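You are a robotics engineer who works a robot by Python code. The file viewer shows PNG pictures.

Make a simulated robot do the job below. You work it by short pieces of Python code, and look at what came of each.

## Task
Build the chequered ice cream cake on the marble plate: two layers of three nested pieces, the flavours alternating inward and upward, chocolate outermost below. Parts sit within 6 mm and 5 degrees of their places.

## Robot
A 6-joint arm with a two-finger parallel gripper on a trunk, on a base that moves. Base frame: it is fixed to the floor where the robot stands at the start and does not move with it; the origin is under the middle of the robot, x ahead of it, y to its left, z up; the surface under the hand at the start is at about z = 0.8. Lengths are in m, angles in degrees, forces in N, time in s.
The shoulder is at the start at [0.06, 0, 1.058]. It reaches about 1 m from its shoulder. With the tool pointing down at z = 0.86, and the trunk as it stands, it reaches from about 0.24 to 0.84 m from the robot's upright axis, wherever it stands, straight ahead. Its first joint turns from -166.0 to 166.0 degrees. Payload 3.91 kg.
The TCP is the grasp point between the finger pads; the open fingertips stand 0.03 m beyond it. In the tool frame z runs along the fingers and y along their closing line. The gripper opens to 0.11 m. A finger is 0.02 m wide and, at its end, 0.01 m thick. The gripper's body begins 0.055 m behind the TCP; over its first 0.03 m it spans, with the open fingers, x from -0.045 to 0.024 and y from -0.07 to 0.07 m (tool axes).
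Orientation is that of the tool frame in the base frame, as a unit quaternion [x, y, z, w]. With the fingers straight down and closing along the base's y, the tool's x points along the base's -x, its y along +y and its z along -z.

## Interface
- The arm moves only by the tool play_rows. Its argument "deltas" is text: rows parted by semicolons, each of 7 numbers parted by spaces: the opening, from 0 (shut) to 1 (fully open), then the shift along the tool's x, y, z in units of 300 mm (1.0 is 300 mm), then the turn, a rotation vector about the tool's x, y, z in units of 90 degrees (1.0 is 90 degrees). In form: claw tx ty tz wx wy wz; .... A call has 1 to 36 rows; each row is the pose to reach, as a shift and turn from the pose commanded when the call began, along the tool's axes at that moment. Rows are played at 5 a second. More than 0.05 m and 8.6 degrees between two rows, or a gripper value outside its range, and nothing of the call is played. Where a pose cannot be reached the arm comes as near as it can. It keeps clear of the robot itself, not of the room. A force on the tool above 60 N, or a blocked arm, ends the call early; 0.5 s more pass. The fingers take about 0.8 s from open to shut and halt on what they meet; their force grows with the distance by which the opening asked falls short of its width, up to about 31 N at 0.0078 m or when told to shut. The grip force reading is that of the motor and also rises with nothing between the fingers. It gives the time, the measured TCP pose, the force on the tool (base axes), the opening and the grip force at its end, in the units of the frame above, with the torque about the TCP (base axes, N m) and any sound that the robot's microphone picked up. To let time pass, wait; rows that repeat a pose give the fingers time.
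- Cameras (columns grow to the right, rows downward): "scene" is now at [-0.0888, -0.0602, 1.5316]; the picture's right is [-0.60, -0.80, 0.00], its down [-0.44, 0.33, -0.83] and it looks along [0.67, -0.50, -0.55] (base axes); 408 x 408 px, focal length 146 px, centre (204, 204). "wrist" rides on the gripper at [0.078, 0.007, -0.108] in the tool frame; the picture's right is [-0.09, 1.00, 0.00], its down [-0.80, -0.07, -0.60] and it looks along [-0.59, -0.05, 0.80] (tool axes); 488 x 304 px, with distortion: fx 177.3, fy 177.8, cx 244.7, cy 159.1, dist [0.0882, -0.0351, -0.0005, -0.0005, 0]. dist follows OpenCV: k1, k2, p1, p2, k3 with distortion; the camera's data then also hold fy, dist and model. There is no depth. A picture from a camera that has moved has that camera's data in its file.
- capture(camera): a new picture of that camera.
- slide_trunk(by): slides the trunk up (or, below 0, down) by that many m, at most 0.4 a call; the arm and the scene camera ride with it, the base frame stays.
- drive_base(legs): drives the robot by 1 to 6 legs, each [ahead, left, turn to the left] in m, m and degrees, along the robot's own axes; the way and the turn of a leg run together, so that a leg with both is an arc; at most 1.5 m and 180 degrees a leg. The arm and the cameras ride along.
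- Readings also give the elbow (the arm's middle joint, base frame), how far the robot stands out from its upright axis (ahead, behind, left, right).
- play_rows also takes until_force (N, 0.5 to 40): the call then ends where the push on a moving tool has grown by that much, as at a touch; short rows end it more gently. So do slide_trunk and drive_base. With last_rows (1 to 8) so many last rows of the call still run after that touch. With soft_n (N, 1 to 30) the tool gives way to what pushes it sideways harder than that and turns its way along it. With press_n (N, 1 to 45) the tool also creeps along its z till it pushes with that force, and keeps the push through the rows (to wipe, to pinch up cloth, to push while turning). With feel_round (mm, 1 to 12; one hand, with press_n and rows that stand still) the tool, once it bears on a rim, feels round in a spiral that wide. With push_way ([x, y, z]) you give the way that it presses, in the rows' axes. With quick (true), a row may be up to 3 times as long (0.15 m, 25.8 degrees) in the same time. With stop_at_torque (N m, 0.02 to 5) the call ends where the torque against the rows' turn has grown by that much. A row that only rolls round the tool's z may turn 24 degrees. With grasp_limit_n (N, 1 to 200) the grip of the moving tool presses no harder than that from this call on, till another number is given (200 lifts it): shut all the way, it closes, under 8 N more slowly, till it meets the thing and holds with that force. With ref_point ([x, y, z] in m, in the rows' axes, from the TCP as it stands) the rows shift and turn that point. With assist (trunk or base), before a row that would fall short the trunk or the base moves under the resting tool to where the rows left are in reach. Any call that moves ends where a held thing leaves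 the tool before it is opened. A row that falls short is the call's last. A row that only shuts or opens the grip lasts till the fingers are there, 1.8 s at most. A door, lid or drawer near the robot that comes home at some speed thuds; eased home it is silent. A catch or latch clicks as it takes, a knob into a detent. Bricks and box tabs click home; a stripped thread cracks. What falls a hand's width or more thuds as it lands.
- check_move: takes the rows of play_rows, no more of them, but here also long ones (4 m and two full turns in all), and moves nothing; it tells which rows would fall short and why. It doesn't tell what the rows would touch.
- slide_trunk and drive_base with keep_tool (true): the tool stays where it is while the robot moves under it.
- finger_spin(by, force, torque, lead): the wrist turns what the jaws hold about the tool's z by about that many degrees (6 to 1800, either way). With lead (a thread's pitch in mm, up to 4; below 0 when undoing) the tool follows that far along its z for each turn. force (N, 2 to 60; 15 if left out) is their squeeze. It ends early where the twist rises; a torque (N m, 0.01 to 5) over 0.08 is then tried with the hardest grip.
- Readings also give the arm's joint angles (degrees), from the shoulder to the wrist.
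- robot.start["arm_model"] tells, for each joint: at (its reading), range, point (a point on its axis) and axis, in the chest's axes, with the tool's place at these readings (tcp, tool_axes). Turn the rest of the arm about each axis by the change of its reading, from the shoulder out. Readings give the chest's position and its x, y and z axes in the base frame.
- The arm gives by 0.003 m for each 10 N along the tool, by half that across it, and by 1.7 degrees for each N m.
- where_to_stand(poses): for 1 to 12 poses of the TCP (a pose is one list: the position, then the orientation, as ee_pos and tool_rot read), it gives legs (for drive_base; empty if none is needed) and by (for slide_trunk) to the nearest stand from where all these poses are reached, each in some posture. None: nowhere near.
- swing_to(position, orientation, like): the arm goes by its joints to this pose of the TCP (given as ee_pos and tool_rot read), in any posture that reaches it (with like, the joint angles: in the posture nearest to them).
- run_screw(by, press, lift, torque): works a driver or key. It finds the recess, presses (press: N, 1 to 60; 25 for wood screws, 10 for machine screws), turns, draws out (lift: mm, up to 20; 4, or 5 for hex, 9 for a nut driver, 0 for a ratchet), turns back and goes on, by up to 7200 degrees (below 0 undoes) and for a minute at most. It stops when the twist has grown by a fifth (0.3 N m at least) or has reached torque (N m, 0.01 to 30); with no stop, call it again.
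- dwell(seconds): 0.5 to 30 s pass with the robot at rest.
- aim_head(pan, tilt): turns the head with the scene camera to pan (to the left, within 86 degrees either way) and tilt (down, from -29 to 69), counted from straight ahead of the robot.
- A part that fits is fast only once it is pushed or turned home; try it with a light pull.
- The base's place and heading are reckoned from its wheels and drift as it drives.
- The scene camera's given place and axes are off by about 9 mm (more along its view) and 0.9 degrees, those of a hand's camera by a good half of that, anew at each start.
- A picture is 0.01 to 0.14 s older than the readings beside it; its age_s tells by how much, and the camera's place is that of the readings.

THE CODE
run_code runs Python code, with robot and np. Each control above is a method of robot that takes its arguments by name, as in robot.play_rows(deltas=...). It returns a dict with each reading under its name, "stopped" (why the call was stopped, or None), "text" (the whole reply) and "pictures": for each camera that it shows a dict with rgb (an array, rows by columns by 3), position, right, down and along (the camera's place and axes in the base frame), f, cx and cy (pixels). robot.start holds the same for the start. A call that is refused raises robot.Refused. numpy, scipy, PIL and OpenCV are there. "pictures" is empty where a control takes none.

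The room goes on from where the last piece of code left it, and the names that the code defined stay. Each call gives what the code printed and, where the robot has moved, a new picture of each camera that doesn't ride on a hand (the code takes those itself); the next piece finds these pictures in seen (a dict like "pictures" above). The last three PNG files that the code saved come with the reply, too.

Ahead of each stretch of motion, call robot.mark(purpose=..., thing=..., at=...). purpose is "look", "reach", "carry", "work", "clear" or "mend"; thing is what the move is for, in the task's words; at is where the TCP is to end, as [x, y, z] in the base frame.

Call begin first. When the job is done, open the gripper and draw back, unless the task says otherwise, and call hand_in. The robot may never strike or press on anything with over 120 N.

Request:
begin()

```text
The code runs in /workdir/runs/start0.
clock: 0.0
ee_pos: [0.5127, -0.0796, 1.0911]
tool_rot: [0.0, 1.0, 0.001, -0.001]
force: [-0.8, -0.1, -0.7]
wrist_torque: [-0.02, 0.02, 0.0]
finger_gap: 0.1102
grip_force: 0.0
joint angles: [1.9, 24.6, 0.0, 85.8, 0.0, 69.6, -1.9]
elbow: [0.1949, -0.0021, 1.4671]
trunk travel left (down, up): [-0.473, 0.067]
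robot x, y, heading: [0.0007, -0.0044, -0.2]
stands out: [0.557, 0.28, 0.28, 0.28]
chest position: [0.0012, -0.0004, 1.0576]
chest axes: [[1.0, 0.0, -0.0009], [0.0, 1.0, 0.0002], [0.0009, -0.0002, 1.0]]
head pan, tilt: [-37.0, 33.4]
at 0 s; pictures: scene
```

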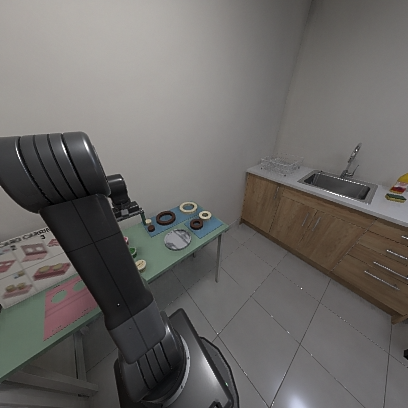

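```python
from PIL import Image
import cv2
print(robot.start.keys())
print(robot.start['arm_model'])
s=robot.capture(camera='scene'); print(s['text'])
w=robot.capture(camera='wrist'); print(w['text'])
ps=s['pictures']['scene']; pw=w['pictures']['wrist']
print({k:v for k,v in ps.items() if k!='rgb'})
print({k:v for k,v in pw.items() if k!='rgb'})
def save(p,name,sc=3,box=None):
    im=Image.fromarray(np.asarray(p['rgb'] if isinstance(p,dict) else p).astype(np.uint8))
    if box: im=im.crop(box)
    im=im.resize((int(im.width*sc),int(im.height*sc)),Image.LANCZOS); im.save(name)
save(ps,'s.png',5,(0,160,260,380)); save(pw,'w.png',3)
```

```text
dict_keys(['stopped', 'text', 'clock', 'ee_pos', 'tool_rot', 'force', 'wrist_torque', 'finger_gap', 'grip_force', 'joint angles', 'elbow', 'trunk travel left (down, up)', 'robot x, y, heading', 'stands out', 'chest position', 'chest axes', 'head pan, tilt', 'pictures', 'arm_model'])
{'at': [1.88, 24.62, 0.0, 85.81, 0.0, 69.57, -1.88], 'range': [[-164.0, 164.0], [-84.0, 118.0], [0.0, 0.0], [2.0, 152.0], [-164.0, 164.0], [-115.0, 115.0], [-172.0, 172.0]], 'point': [[0.0592, 0.0001, -0.1798], [0.0591, 0.0002, 0.0002], [0.1127, -0.0016, 0.1175], [0.1923, -0.0042, 0.412], [0.2828, -0.0072, 0.325], [0.51, -0.0798, 0.2398], [0.5101, -0.0798, 0.1698]], 'axis': [[0.0009, -0.0002, -1.0], [0.0329, 0.9995, -0.0001], [0.0, 0.0, 0.0], [0.0329, 0.9995, -0.0001], [0.9369, -0.0309, -0.3482], [0.0329, 0.9995, -0.0002], [0.0009, -0.0002, -1.0]], 'slides': [False, False, False, False, False, False, False], 'tcp': [0.5102, -0.0798, 0.0348], 'tool_axes': [[-1.0, 0.0, -0.0009], [0.0, 1.0, -0.0002], [0.0009, -0.0002, -1.0]]}
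taken
taken
{'position': array([-0.0888, -0.0602,  1.5316]), 'right': array([-6.012e-01, -7.991e-01,  4.000e-04]), 'down': array([-0.4407,  0.3312, -0.8343]), 'along': array([ 0.6665, -0.5018, -0.5513]), 'f': 145.9, 'cx': 204.0, 'cy': 204.0, 'age_s': 0.135}
{'position': array([ 0.4333, -0.0729,  1.2002]), 'right': array([0.09  , 0.9959, 0.0013]), 'down': array([ 0.801 , -0.0731,  0.5942]), 'along': array([ 0.5919, -0.0524, -0.8043]), 'f': 177.3, 'cx': 244.7, 'cy': 159.1, 'fy': 177.8, 'dist': array([ 0.0882, -0.0351, -0.0005, -0.0005,  0.    ]), 'model': 'radial', 'age_s': 0.125}
at 0 s; pictures: s.png, w.png
```

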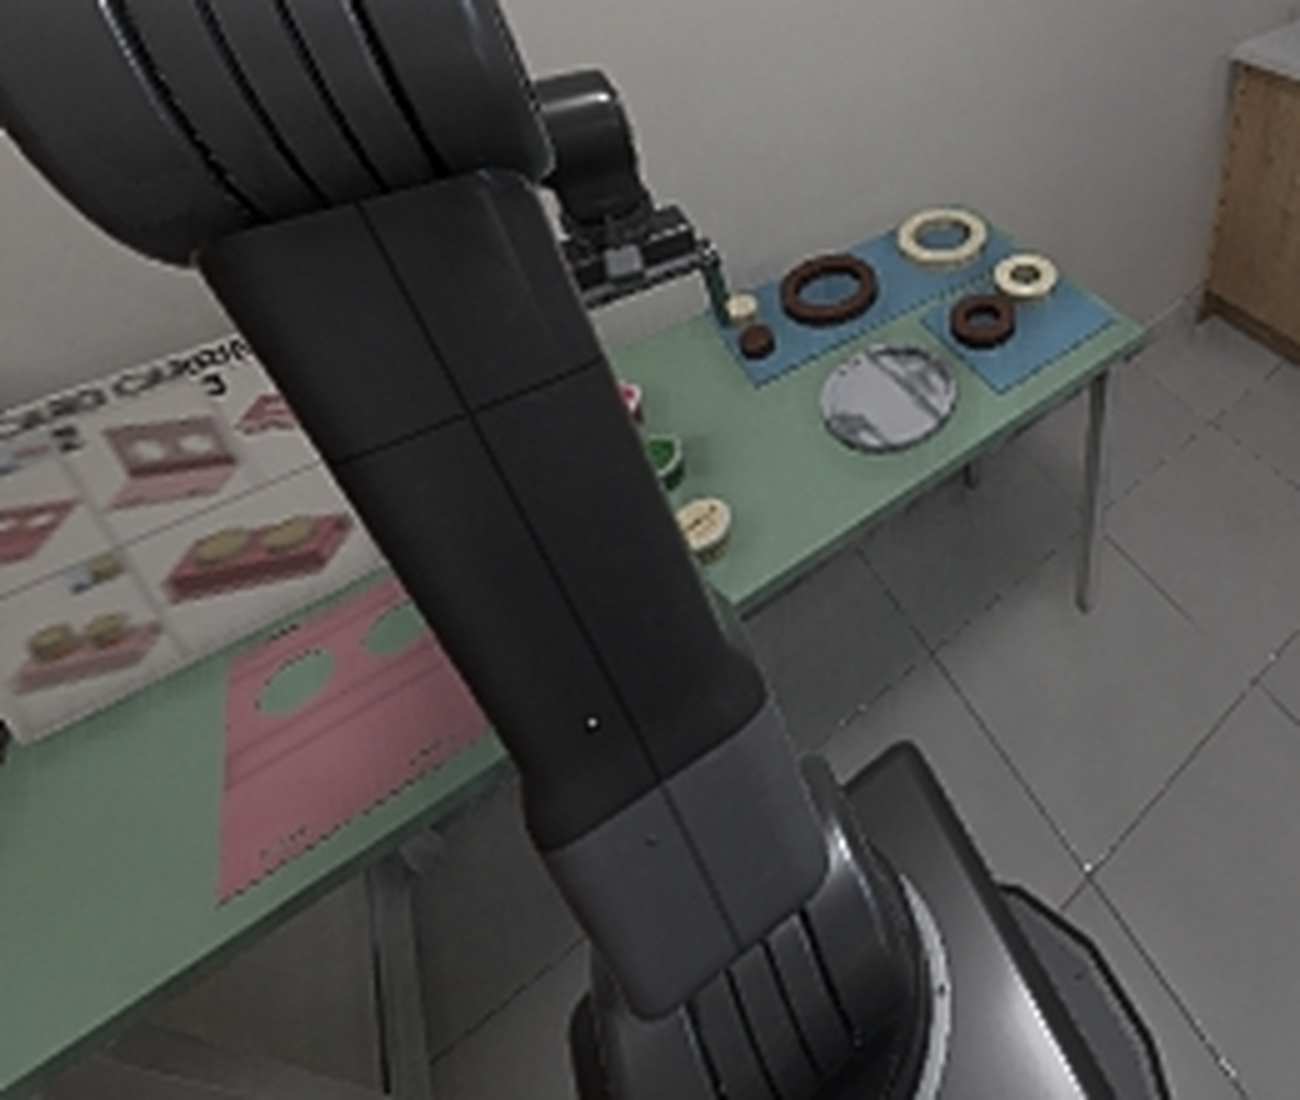

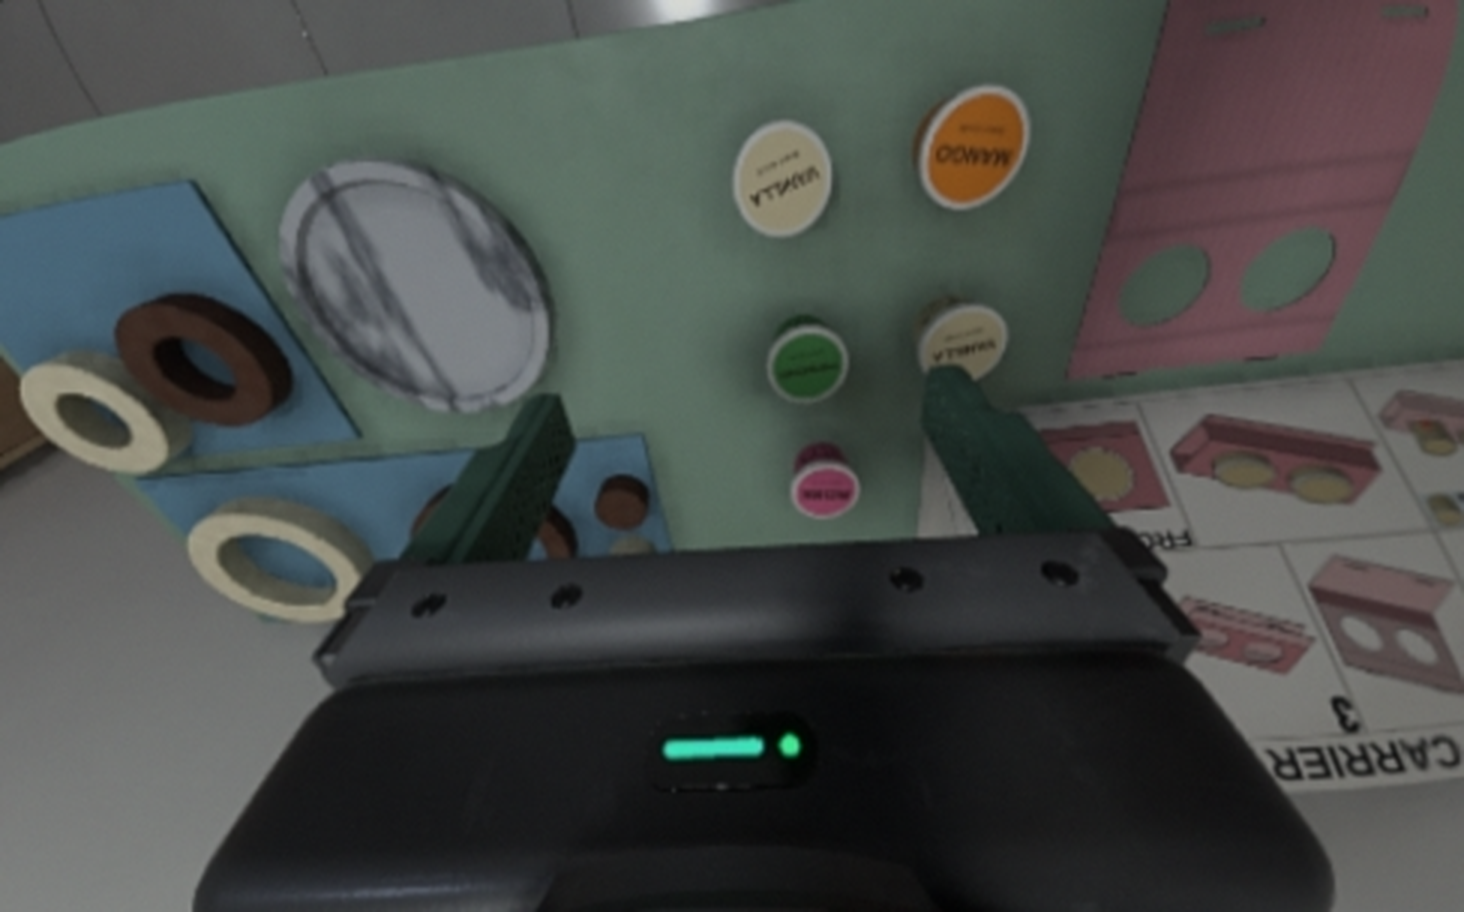

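```python
from scipy.spatial.transform import Rotation as Rot
def camR(p): return np.stack([p['right'],p['down'],p['along']],1)
def proj(p,P):
    P=np.asarray(P,float); sh=P.shape[:-1]
    c=(P.reshape(-1,3)-np.asarray(p['position']))@camR(p)
    x=c[:,0]/c[:,2]; y=c[:,1]/c[:,2]
    if 'dist' in p:
        k1,k2,p1,p2,k3=p['dist']; r2=x*x+y*y; d=1+k1*r2+k2*r2**2+k3*r2**3
        x,y=x*d+2*p1*x*y+p2*(r2+2*x*x), y*d+p1*(r2+2*y*y)+2*p2*x*y
        x=np.where(r2>3.1,1e3,x)
    x=np.where(c[:,2]<=0,1e3,x)
    return np.stack([p['f']*x+p['cx'],p.get('fy',p['f'])*y+p['cy']],-1).reshape(*sh,2)
def ray(p,uv):
    uv=np.asarray(uv,float).reshape(-1,2)
    x=(uv[:,0]-p['cx'])/p['f']; y=(uv[:,1]-p['cy'])/p.get('fy',p['f'])
    if 'dist' in p:
        k1,k2,p1,p2,k3=p['dist']; x0,y0=x.copy(),y.copy()
        for _ in range(40):
            r2=x*x+y*y; d=1+k1*r2+k2*r2**2+k3*r2**3
            x,y=(x0-2*p1*x*y-p2*(r2+2*x*x))/d,(y0-p1*(r2+2*y*y)-2*p2*x*y)/d
    return np.stack([x,y,np.ones_like(x)],1)@camR(p).T
def onz(p,uv,z):
    d=ray(p,uv); o=np.asarray(p['position']); return o+d*((z-o[2])/d[:,2])[:,None]
def ortho(p,z,xr,yr,res=0.001,name=None,grid=0.05):
    xs=np.arange(xr[1],xr[0],-res); ys=np.arange(yr[1],yr[0],-res)
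    X,Y=np.meshgrid(xs,ys,indexing='ij')
    uv=proj(p,np.stack([X,Y,np.full_like(X,z)],-1)).astype(np.float32)
    im=cv2.remap(np.asarray(p['rgb']).astype(np.uint8),uv[...,0],uv[...,1],cv2.INTER_CUBIC)
    if grid:
        ov=im.copy()
        for x in np.arange(np.ceil(xr[0]/grid)*grid,xr[1],grid):
            r=int(round((xr[1]-x)/res)); cv2.line(ov,(0,r),(im.shape[1],r),(255,255,0),1); cv2.putText(im,'%.2f'%x,(2,r-2),0,0.45,(255,0,0),1);cv2.putText(ov,'%.2f'%x,(2,r-2),0,0.45,(255,0,0),1)
        for y in np.arange(np.ceil(yr[0]/grid)*grid,yr[1],grid):
            c=int(round((yr[1]-y)/res)); cv2.line(ov,(c,0),(c,im.shape[0]),(255,255,0),1); cv2.putText(im,'%.2f'%y,(c+2,12),0,0.45,(255,0,0),1);cv2.putText(ov,'%.2f'%y,(c+2,12),0,0.45,(255,0,0),1)
        im=cv2.addWeighted(im,0.75,ov,0.25,0)
    if name: Image.fromarray(im).save(name)
    return im
ortho(ps,0.8,(0.25,0.95),(-0.95,0.1),0.0008,'os.png');ortho(pw,0.8,(0.25,0.95),(-0.95,0.1),0.0008,'ow.png')
save(ps,'s.png',12,(135,190,240,265))
```

```text
at 0 s; pictures: os.png, ow.png, s.png
```

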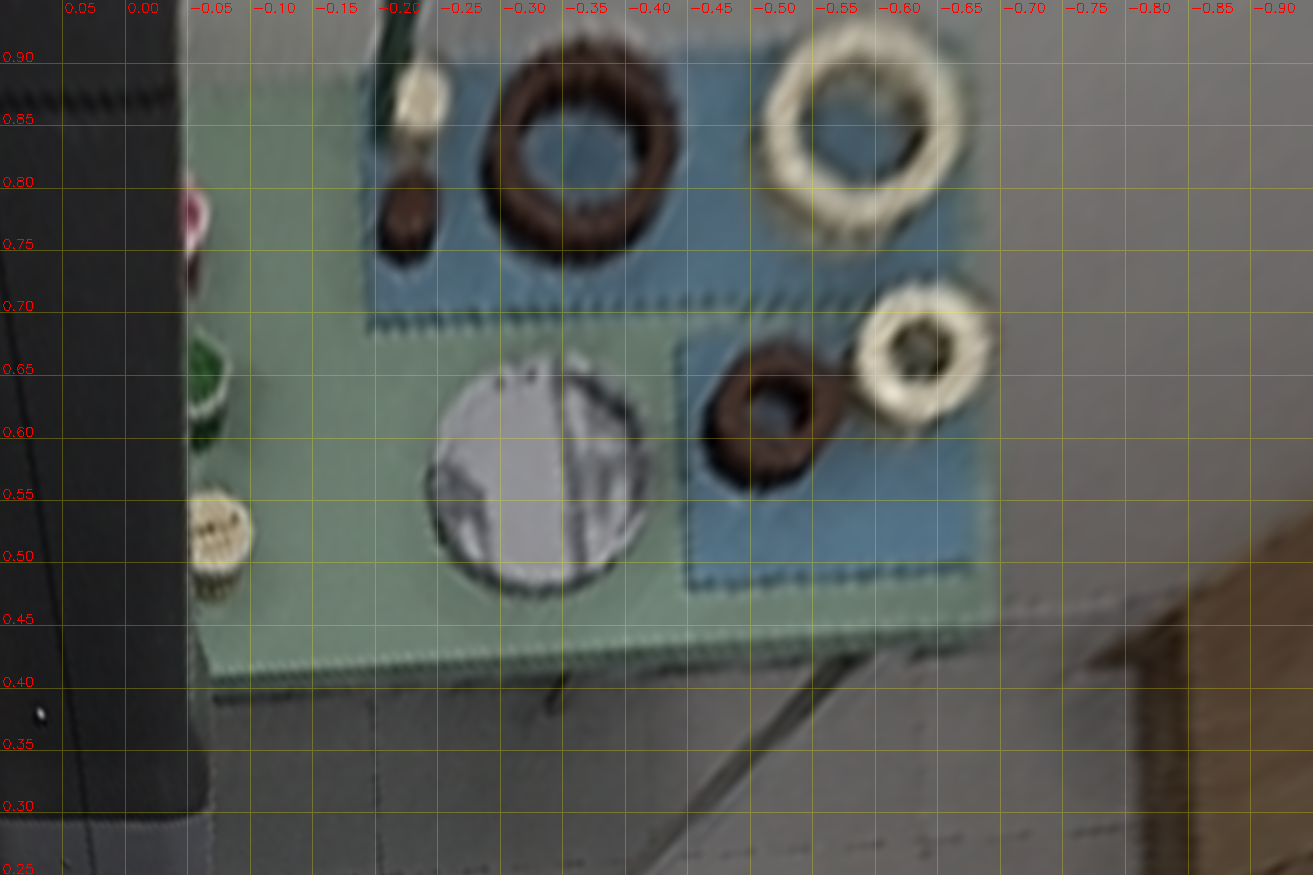

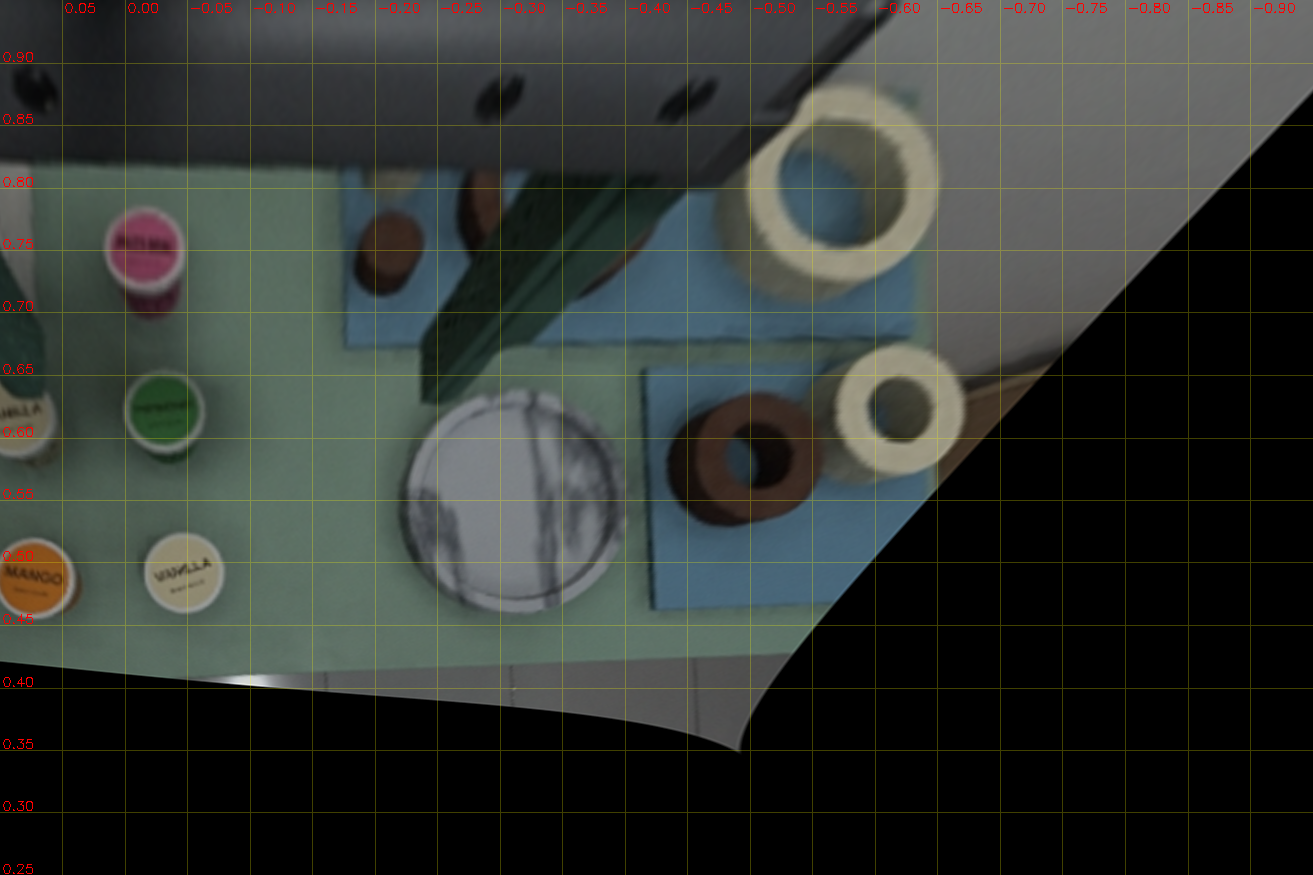

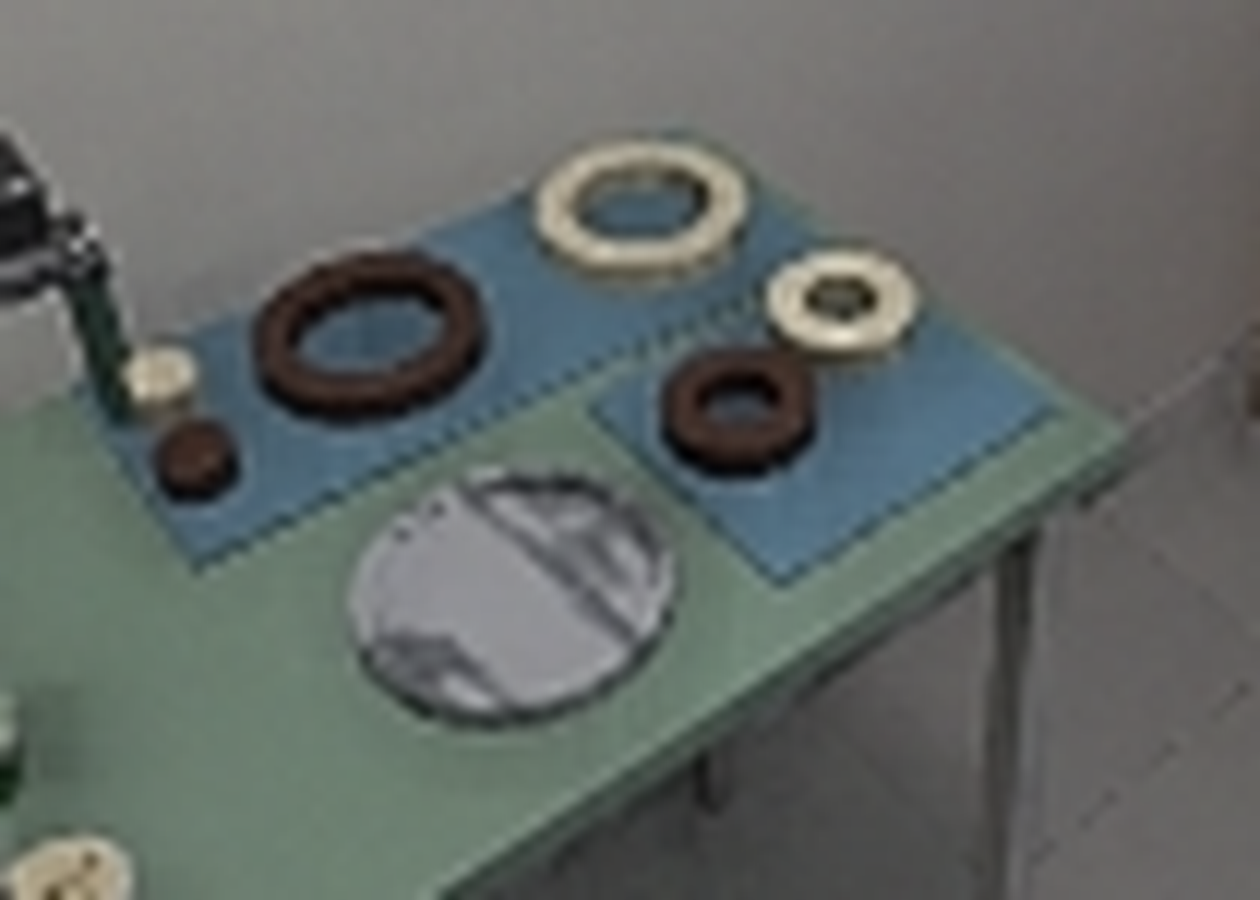

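```python
views=[]
def snap(tag,st):
    p=robot.capture(camera='wrist')['pictures']['wrist']; p=dict(p); p['tag']=tag; p['ee']=np.array(st['ee_pos']); p['q']=np.array(st['tool_rot']); p['gap']=st['finger_gap']; views.append(p); return p
pw=dict(pw); pw.update(tag='start',ee=np.array(robot.start['ee_pos']),q=np.array(robot.start['tool_rot']),gap=0.1102)
robot.mark(purpose='reach',thing='chocolate outer ring',at=[0.59,-0.38,1.09])
st=robot.drive_base(legs=[[0.08,-0.30,0]]); print(st['text'])
p=snap('drive',st); save(p,'w.png',3); ortho(p,0.8,(0.4,0.92),(-0.72,-0.12),0.0005,'ow.png')
```

```text
clock: 2.4
ee_pos: [0.5959, -0.3727, 1.0912]
tool_rot: [-0.004, 1.0, -0.001, 0.0]
force: [0.1, 0.7, -0.2]
wrist_torque: [-0.01, -0.04, 0.03]
finger_gap: 0.1102
grip_force: 0.0
joint angles: [1.9, 24.6, 0.0, 85.8, 0.0, 69.7, -1.9]
elbow: [0.275, -0.2977, 1.4694]
trunk travel left (down, up): [-0.473, 0.067]
robot x, y, heading: [0.081, -0.2984, 0.3]
stands out: [0.557, 0.28, 0.28, 0.28]
chest position: [0.084, -0.2956, 1.0572]
chest axes: [[1.0, 0.0067, -0.001], [-0.0067, 1.0, 0.0002], [0.001, -0.0002, 1.0]]
head pan, tilt: [-37.0, 33.4]
at 2 s; pictures: scene, w.png, ow.png
```

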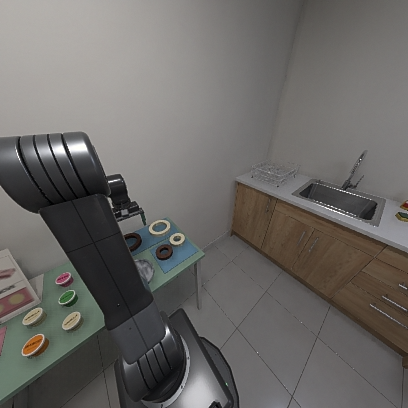

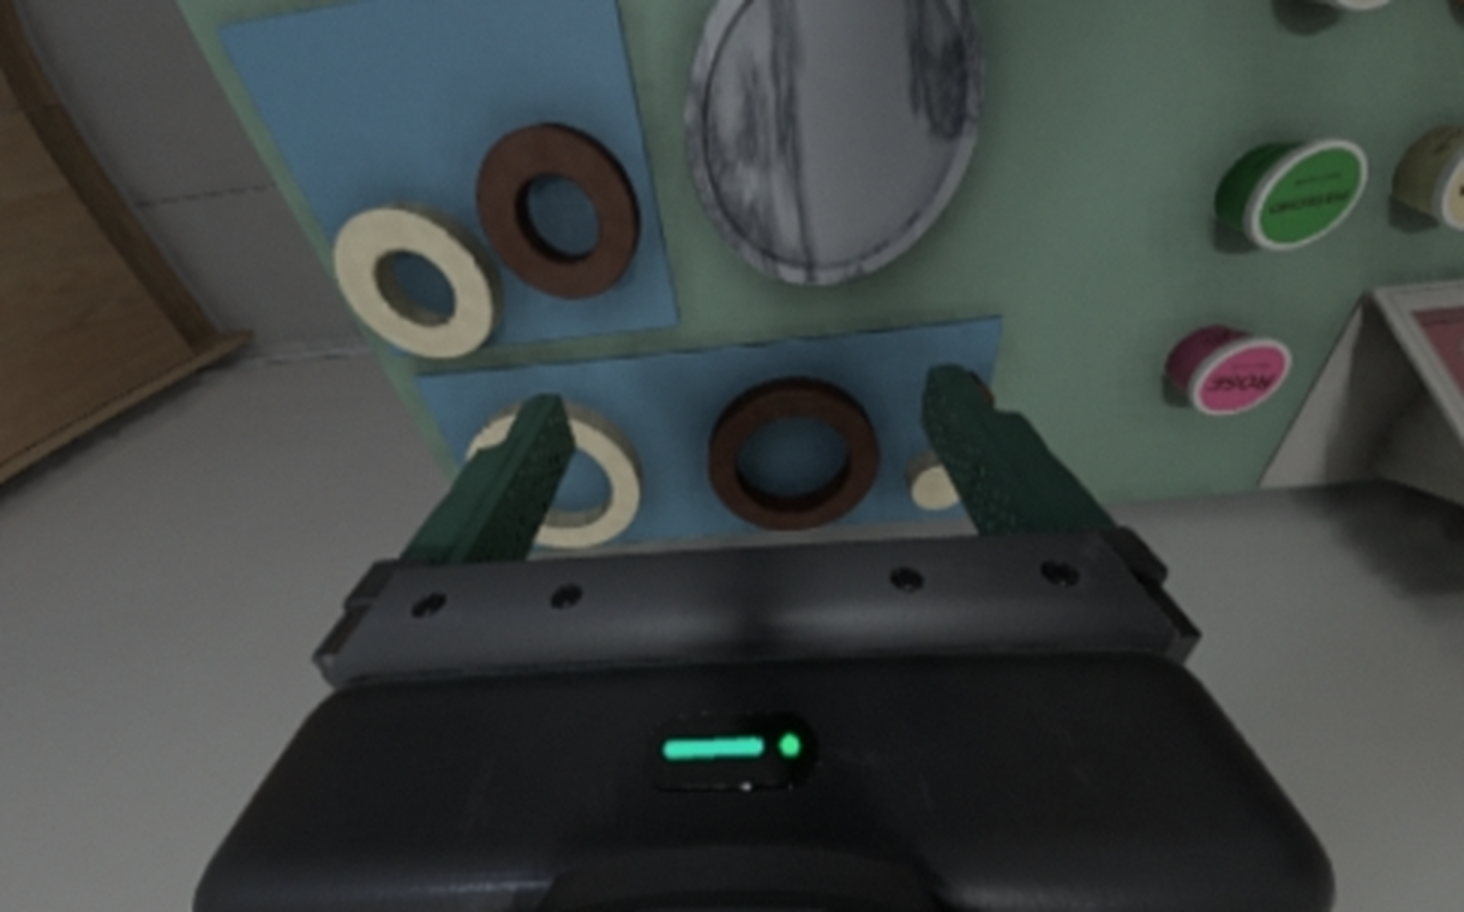

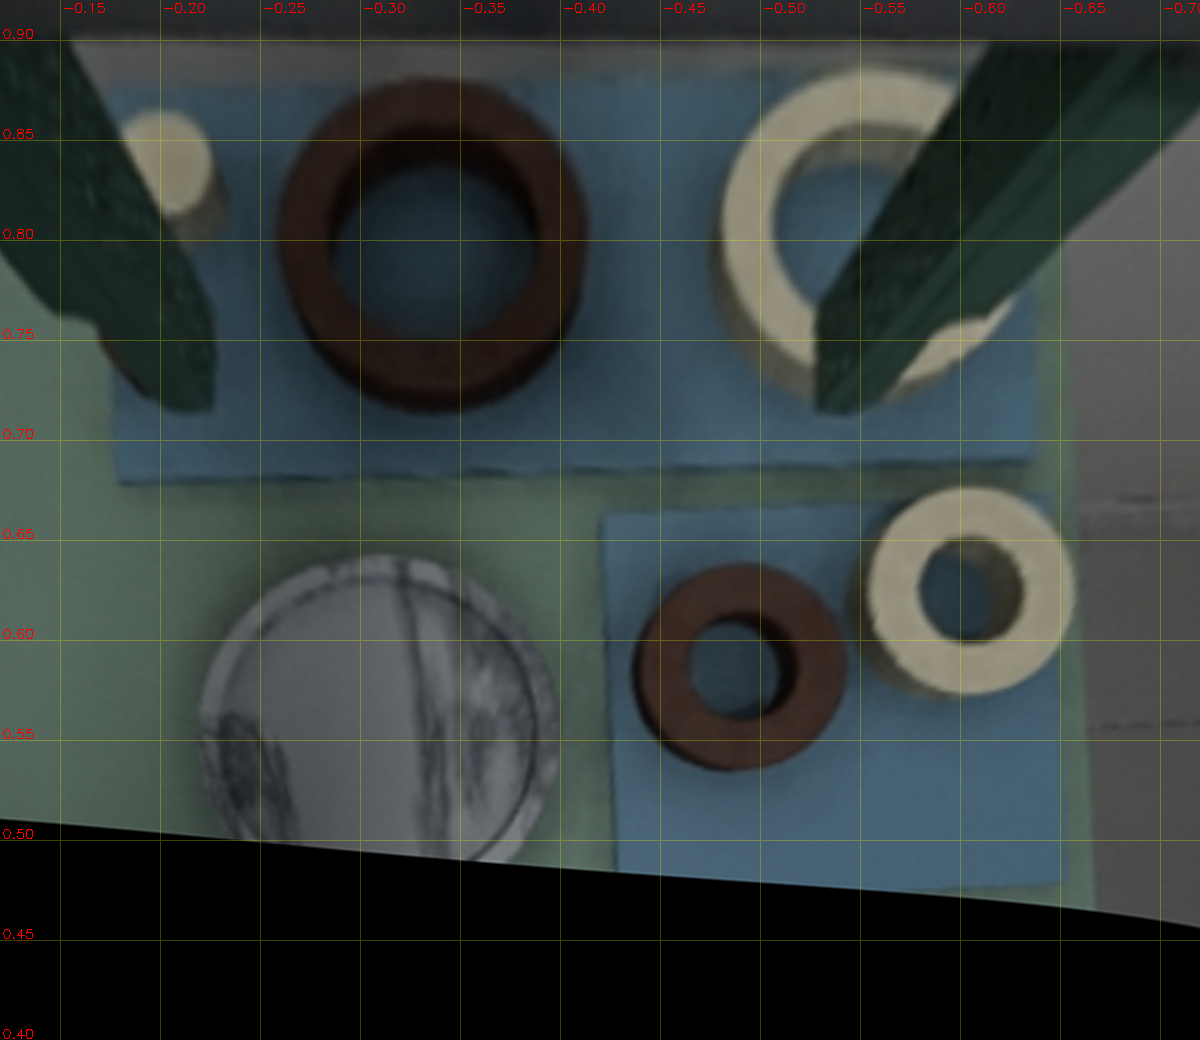

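```python
from scipy.ndimage import map_coordinates, gaussian_filter
from scipy.optimize import least_squares
def circ(c,r,ang):
    a=np.radians(ang); return np.stack([c[0]+r*np.cos(a),c[1]+r*np.sin(a),np.full_like(a,c[2],dtype=float)],-1)
def edges(p,c,r,ang,w=2.5,minc=3.0,sig=0.5):
    ang=np.asarray(ang,float)
    img=np.asarray(p['rgb']).astype(float); img=gaussian_filter(img,(sig,sig,0))
    uv=proj(p,circ(c,r,ang)); t=proj(p,circ(c,r,ang+0.5))-uv; t/=np.linalg.norm(t,axis=1,keepdims=True)+1e-9; n=np.stack([t[:,1],-t[:,0]],1)
    ss=np.arange(-w-0.5,w+0.51,0.1); out=[]
    H,W=img.shape[:2]
    for u,tt,nn in zip(uv,t,n):
        if not(w+1<u[0]<W-w-2 and w+1<u[1]<H-w-2): continue
        if 'mask' in p and p['mask'][int(u[1]),int(u[0])]: continue
        prof=0
        for k in(-1,0,1):
            q=u+ss[:,None]*nn+k*tt*0.8
            prof=prof+np.stack([map_coordinates(img[...,ch],[q[:,1],q[:,0]],order=1) for ch in range(3)],1)/3
        g=np.linalg.norm(gaussian_filter(prof,(4,0),order=(1,0),mode='nearest'),axis=1)*10
        i=np.argmax(g[5:-5])+5
        if g[i]<minc or i in(5,len(g)-6): continue
        out.append(u+ss[i]*nn)
    return np.array(out).reshape(-1,2)
def fitc(p,c,r,ang=np.arange(0,360,5),w=3,fixr=False,it=3):
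    c=np.array(c,float)
    for k in range(it):
        e=edges(p,c,r,ang,w if k==0 else 1.5); P=onz(p,e,c[2])
        f=lambda x:np.linalg.norm(P[:,:2]-x[:2],axis=1)-(r if fixr else x[2])
        s=least_squares(f,[c[0],c[1],r],loss='cauchy',f_scale=0.0005); c[:2]=s.x[:2]; r=r if fixr else s.x[2]
    res=f(s.x); return c,r,e[np.abs(res)<0.0015],np.median(np.abs(res))
def overlay(p,circles,name,sc=4,box=None,pts=None):
    im=Image.fromarray(np.asarray(p['rgb']).astype(np.uint8)); box=box or (0,0,im.width,im.height)
    im=im.crop(box); im=np.array(im.resize((im.width*sc,im.height*sc),Image.BICUBIC))
    im=(255*(im/255.)**0.7).astype(np.uint8)
    for c,r in circles:
        for u in proj(p,circ(c,r,np.arange(0,360,4.))):
            if abs(u[0])<2000: cv2.circle(im,(int((u[0]+.5-box[0])*sc),int((u[1]+.5-box[1])*sc)),1,(0,255,255),-1)
    if pts is not None:
        for u in pts: cv2.circle(im,(int((u[0]+.5-box[0])*sc),int((u[1]+.5-box[1])*sc)),1,(255,0,0),-1)
    Image.fromarray(im).save(name)
def from08(p,xy,r,z):
    o=np.asarray(p['position']); k=(o[2]-z)/(o[2]-0.8); return np.r_[o[:2]+k*(np.array(xy)-o[:2]),z],r*k
p1=views[0]
for nm,pp,xy,r,z in [('VM o',p1,(0.625,-0.605),0.052,.83),('VM i',p1,(0.625,-0.605),0.0265,.83),('VM o',pw,(0.623,-0.619),0.052,.83),('VM i',pw,(0.623,-0.619),0.0265,.83),
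   ('CM o',p1,(0.587,-0.491),0.052,.83),('CM i',p1,(0.587,-0.491),0.0265,.83),('CM o',pw,(0.585,-0.507),0.052,.83),('CM i',pw,(0.585,-0.507),0.0265,.83),
   ('CL o',p1,(0.803,-0.337),0.078,.83),('CL i',p1,(0.803,-0.337),0.053,.83),('VL o',pw,(0.804,-0.574),0.078,.83),('VL i',pw,(0.804,-0.574),0.053,.83),
   ('PL o',p1,(0.554,-0.309),0.089,.81),('PL o',pw,(0.548,-0.311),0.089,.81)]:
    c,r=from08(pp,xy,r,z); c,r,e,m=fitc(pp,c,r,w=2); print(nm,pp['tag'],c.round(4),round(r,4),len(e),round(m,5))
save(p1,'a.png',8,(100,0,340,190)); save(pw,'b.png',8,(0,40,230,215))
for v in (pw,p1):
    R=Rot.from_quat(v['q']).as_matrix(); print(R.T@(v['position']-v['ee']), (R.T@camR(v)).round(4).T.tolist())
```

```text
VM o drive [ 0.617  -0.5874  0.83  ] 0.0476 72 0.00021
VM i drive [ 0.617  -0.5874  0.83  ] 0.0247 72 0.00023
VM o start [ 0.6085 -0.5786  0.83  ] 0.0473 72 0.00019
VM i start [ 0.6083 -0.5786  0.83  ] 0.024 72 0.00021
CM o drive [ 0.5818 -0.4812  0.83  ] 0.0483 53 0.00039
CM i drive [ 0.5818 -0.4827  0.83  ] 0.025 68 0.0003
CM o start [ 0.5742 -0.4746  0.83  ] 0.0471 66 0.00025
CM i start [ 0.5742 -0.4743  0.83  ] 0.0246 72 0.00026
CL o drive [ 0.782  -0.3382  0.83  ] 0.0723 58 0.00034
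CL i drive [ 0.7829 -0.3382  0.83  ] 0.0492 67 0.00043
VL o start [ 0.7754 -0.5363  0.83  ] 0.0708 61 0.00043
VL i start [ 0.7758 -0.5362  0.83  ] 0.0478 68 0.00046
PL o drive [ 0.5524 -0.3105  0.81  ] 0.0871 41 0.0006
PL o start [ 0.5466 -0.3081  0.81  ] 0.0866 58 0.00036
[ 0.07961803  0.00691803 -0.10892736] [[-0.09, 0.9959, 0.0005], [-0.7998, -0.0719, -0.5959], [-0.5935, -0.054, 0.803]]
[ 0.07733999  0.00770174 -0.108615  ] [[-0.0901, 0.9959, -0.0018], [-0.8019, -0.0736, -0.5929], [-0.5906, -0.052, 0.8053]]
at 2 s; pictures: a.png, b.png
```

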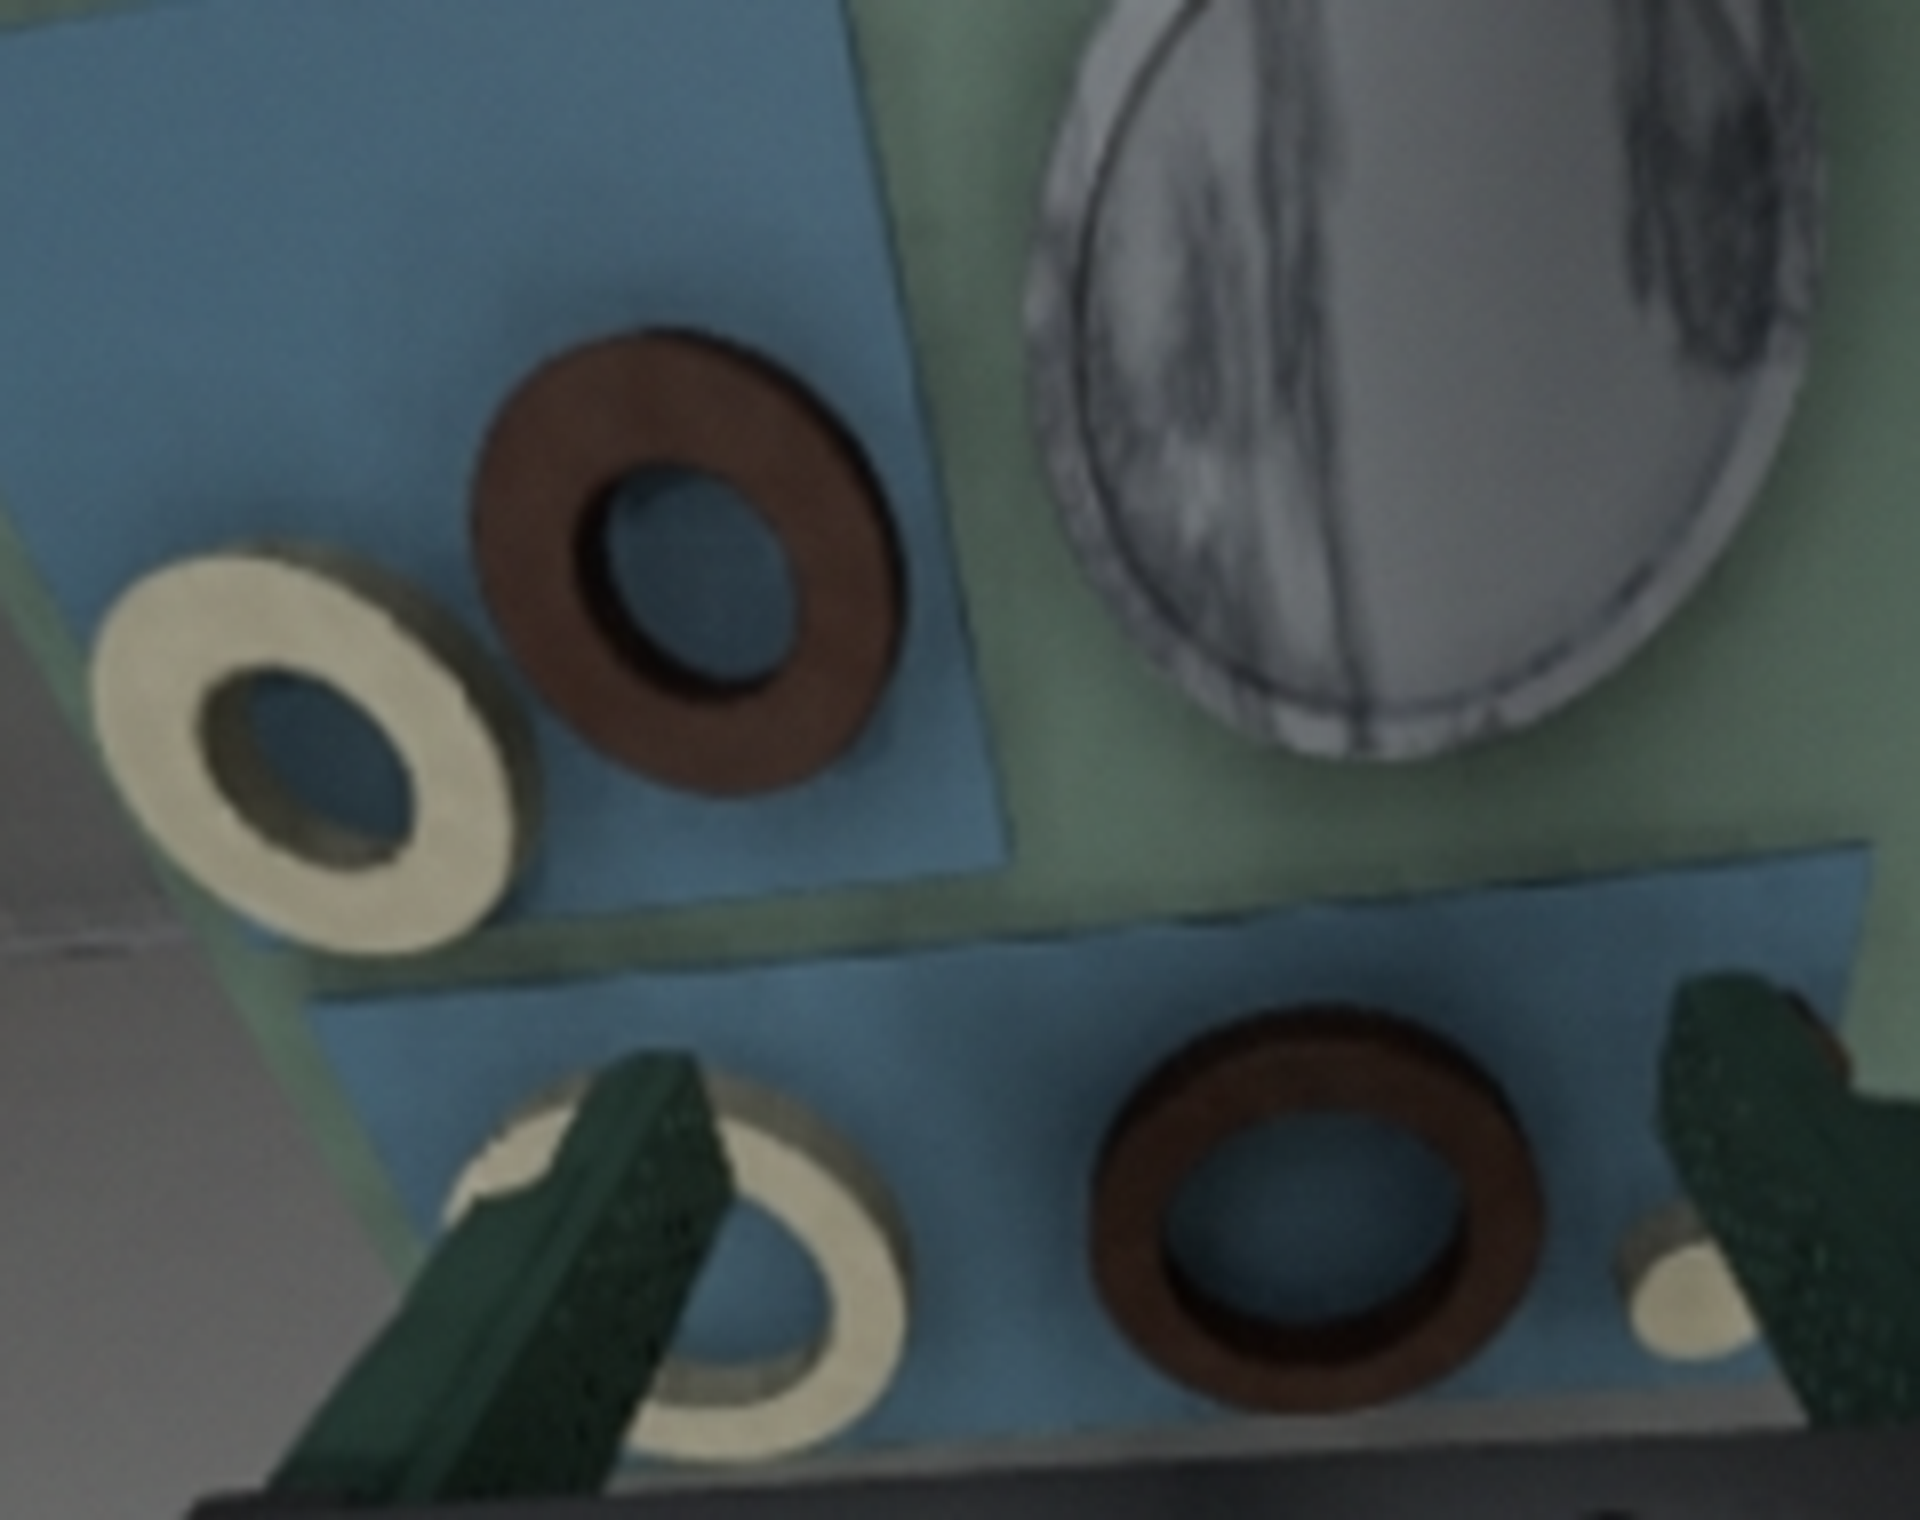

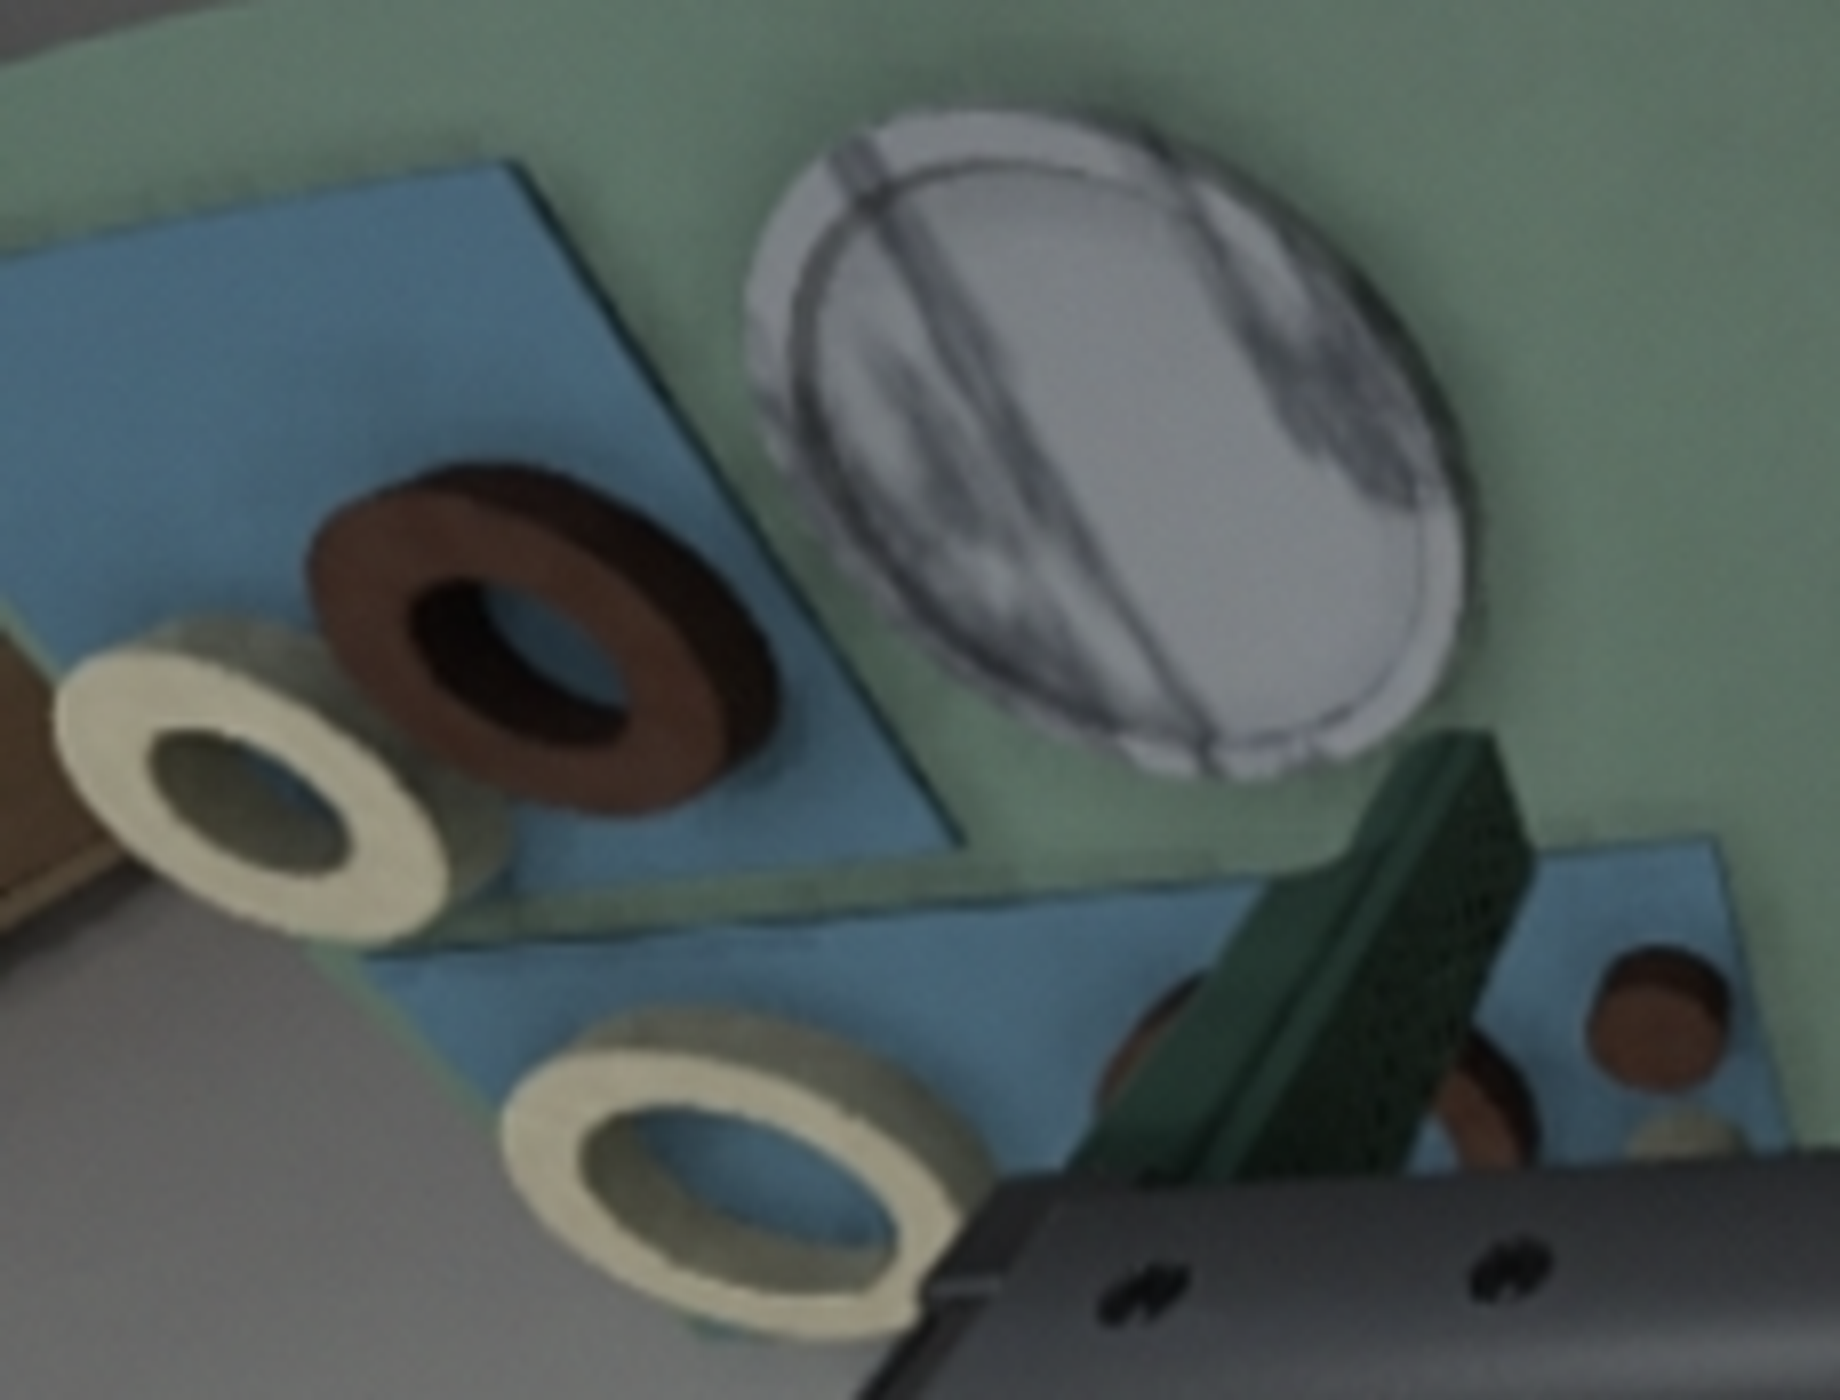

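```python
ts=[];Rs=[]
for v in (pw,p1):
    R=Rot.from_quat(v['q']).as_matrix(); ts.append(R.T@(v['position']-v['ee'])); Rs.append(R.T@camR(v))
T0=np.array([0.078,0.007,-0.108]); R0=Rot.from_matrix(np.array(Rs)).mean().as_matrix(); print(R0.T.round(4))
def withpose(p,pos,R):
    q=dict(p); q['position']=np.array(pos); q['right'],q['down'],q['along']=R[:,0],R[:,1],R[:,2]; return q
def fing_overlay(p,gap,name,T=None,R=None,box=(125,105,385,200),sc=7):
    pt=withpose(p,T0 if T is None else T,R0 if R is None else R)
    pts=[]
    for s_ in(-1,1):
        for x in(-.01,.01):
            for z in np.arange(-0.03,0.0301,0.005): pts.append([x,s_*gap/2,z])
            pts.append([x,s_*(gap/2+.01),0.03])
    overlay(p,[],name,sc,box,proj(pt,np.array(pts)))
ims=[robot.capture(camera='wrist')['pictures']['wrist'] for i in range(6)]
print([i['position'] for i in ims])
p1['rgb']=np.mean([i['rgb'] for i in ims],0)
fing_overlay(p1,0.11,'a.png',box=(125,115,215,200),sc=12);fing_overlay(p1,0.11,'b.png',box=(295,105,385,190),sc=12)
```

```text
[[-9.000e-02  9.959e-01 -6.000e-04]
 [-8.009e-01 -7.280e-02 -5.944e-01]
 [-5.920e-01 -5.300e-02  8.042e-01]]
[array([ 0.5185, -0.3654,  1.1998]), array([ 0.5185, -0.3654,  1.1998]), array([ 0.5185, -0.3654,  1.1998]), array([ 0.5185, -0.3654,  1.1998]), array([ 0.5185, -0.3654,  1.1998]), array([ 0.5185, -0.3654,  1.1998])]
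at 2 s; pictures: a.png, b.png
```

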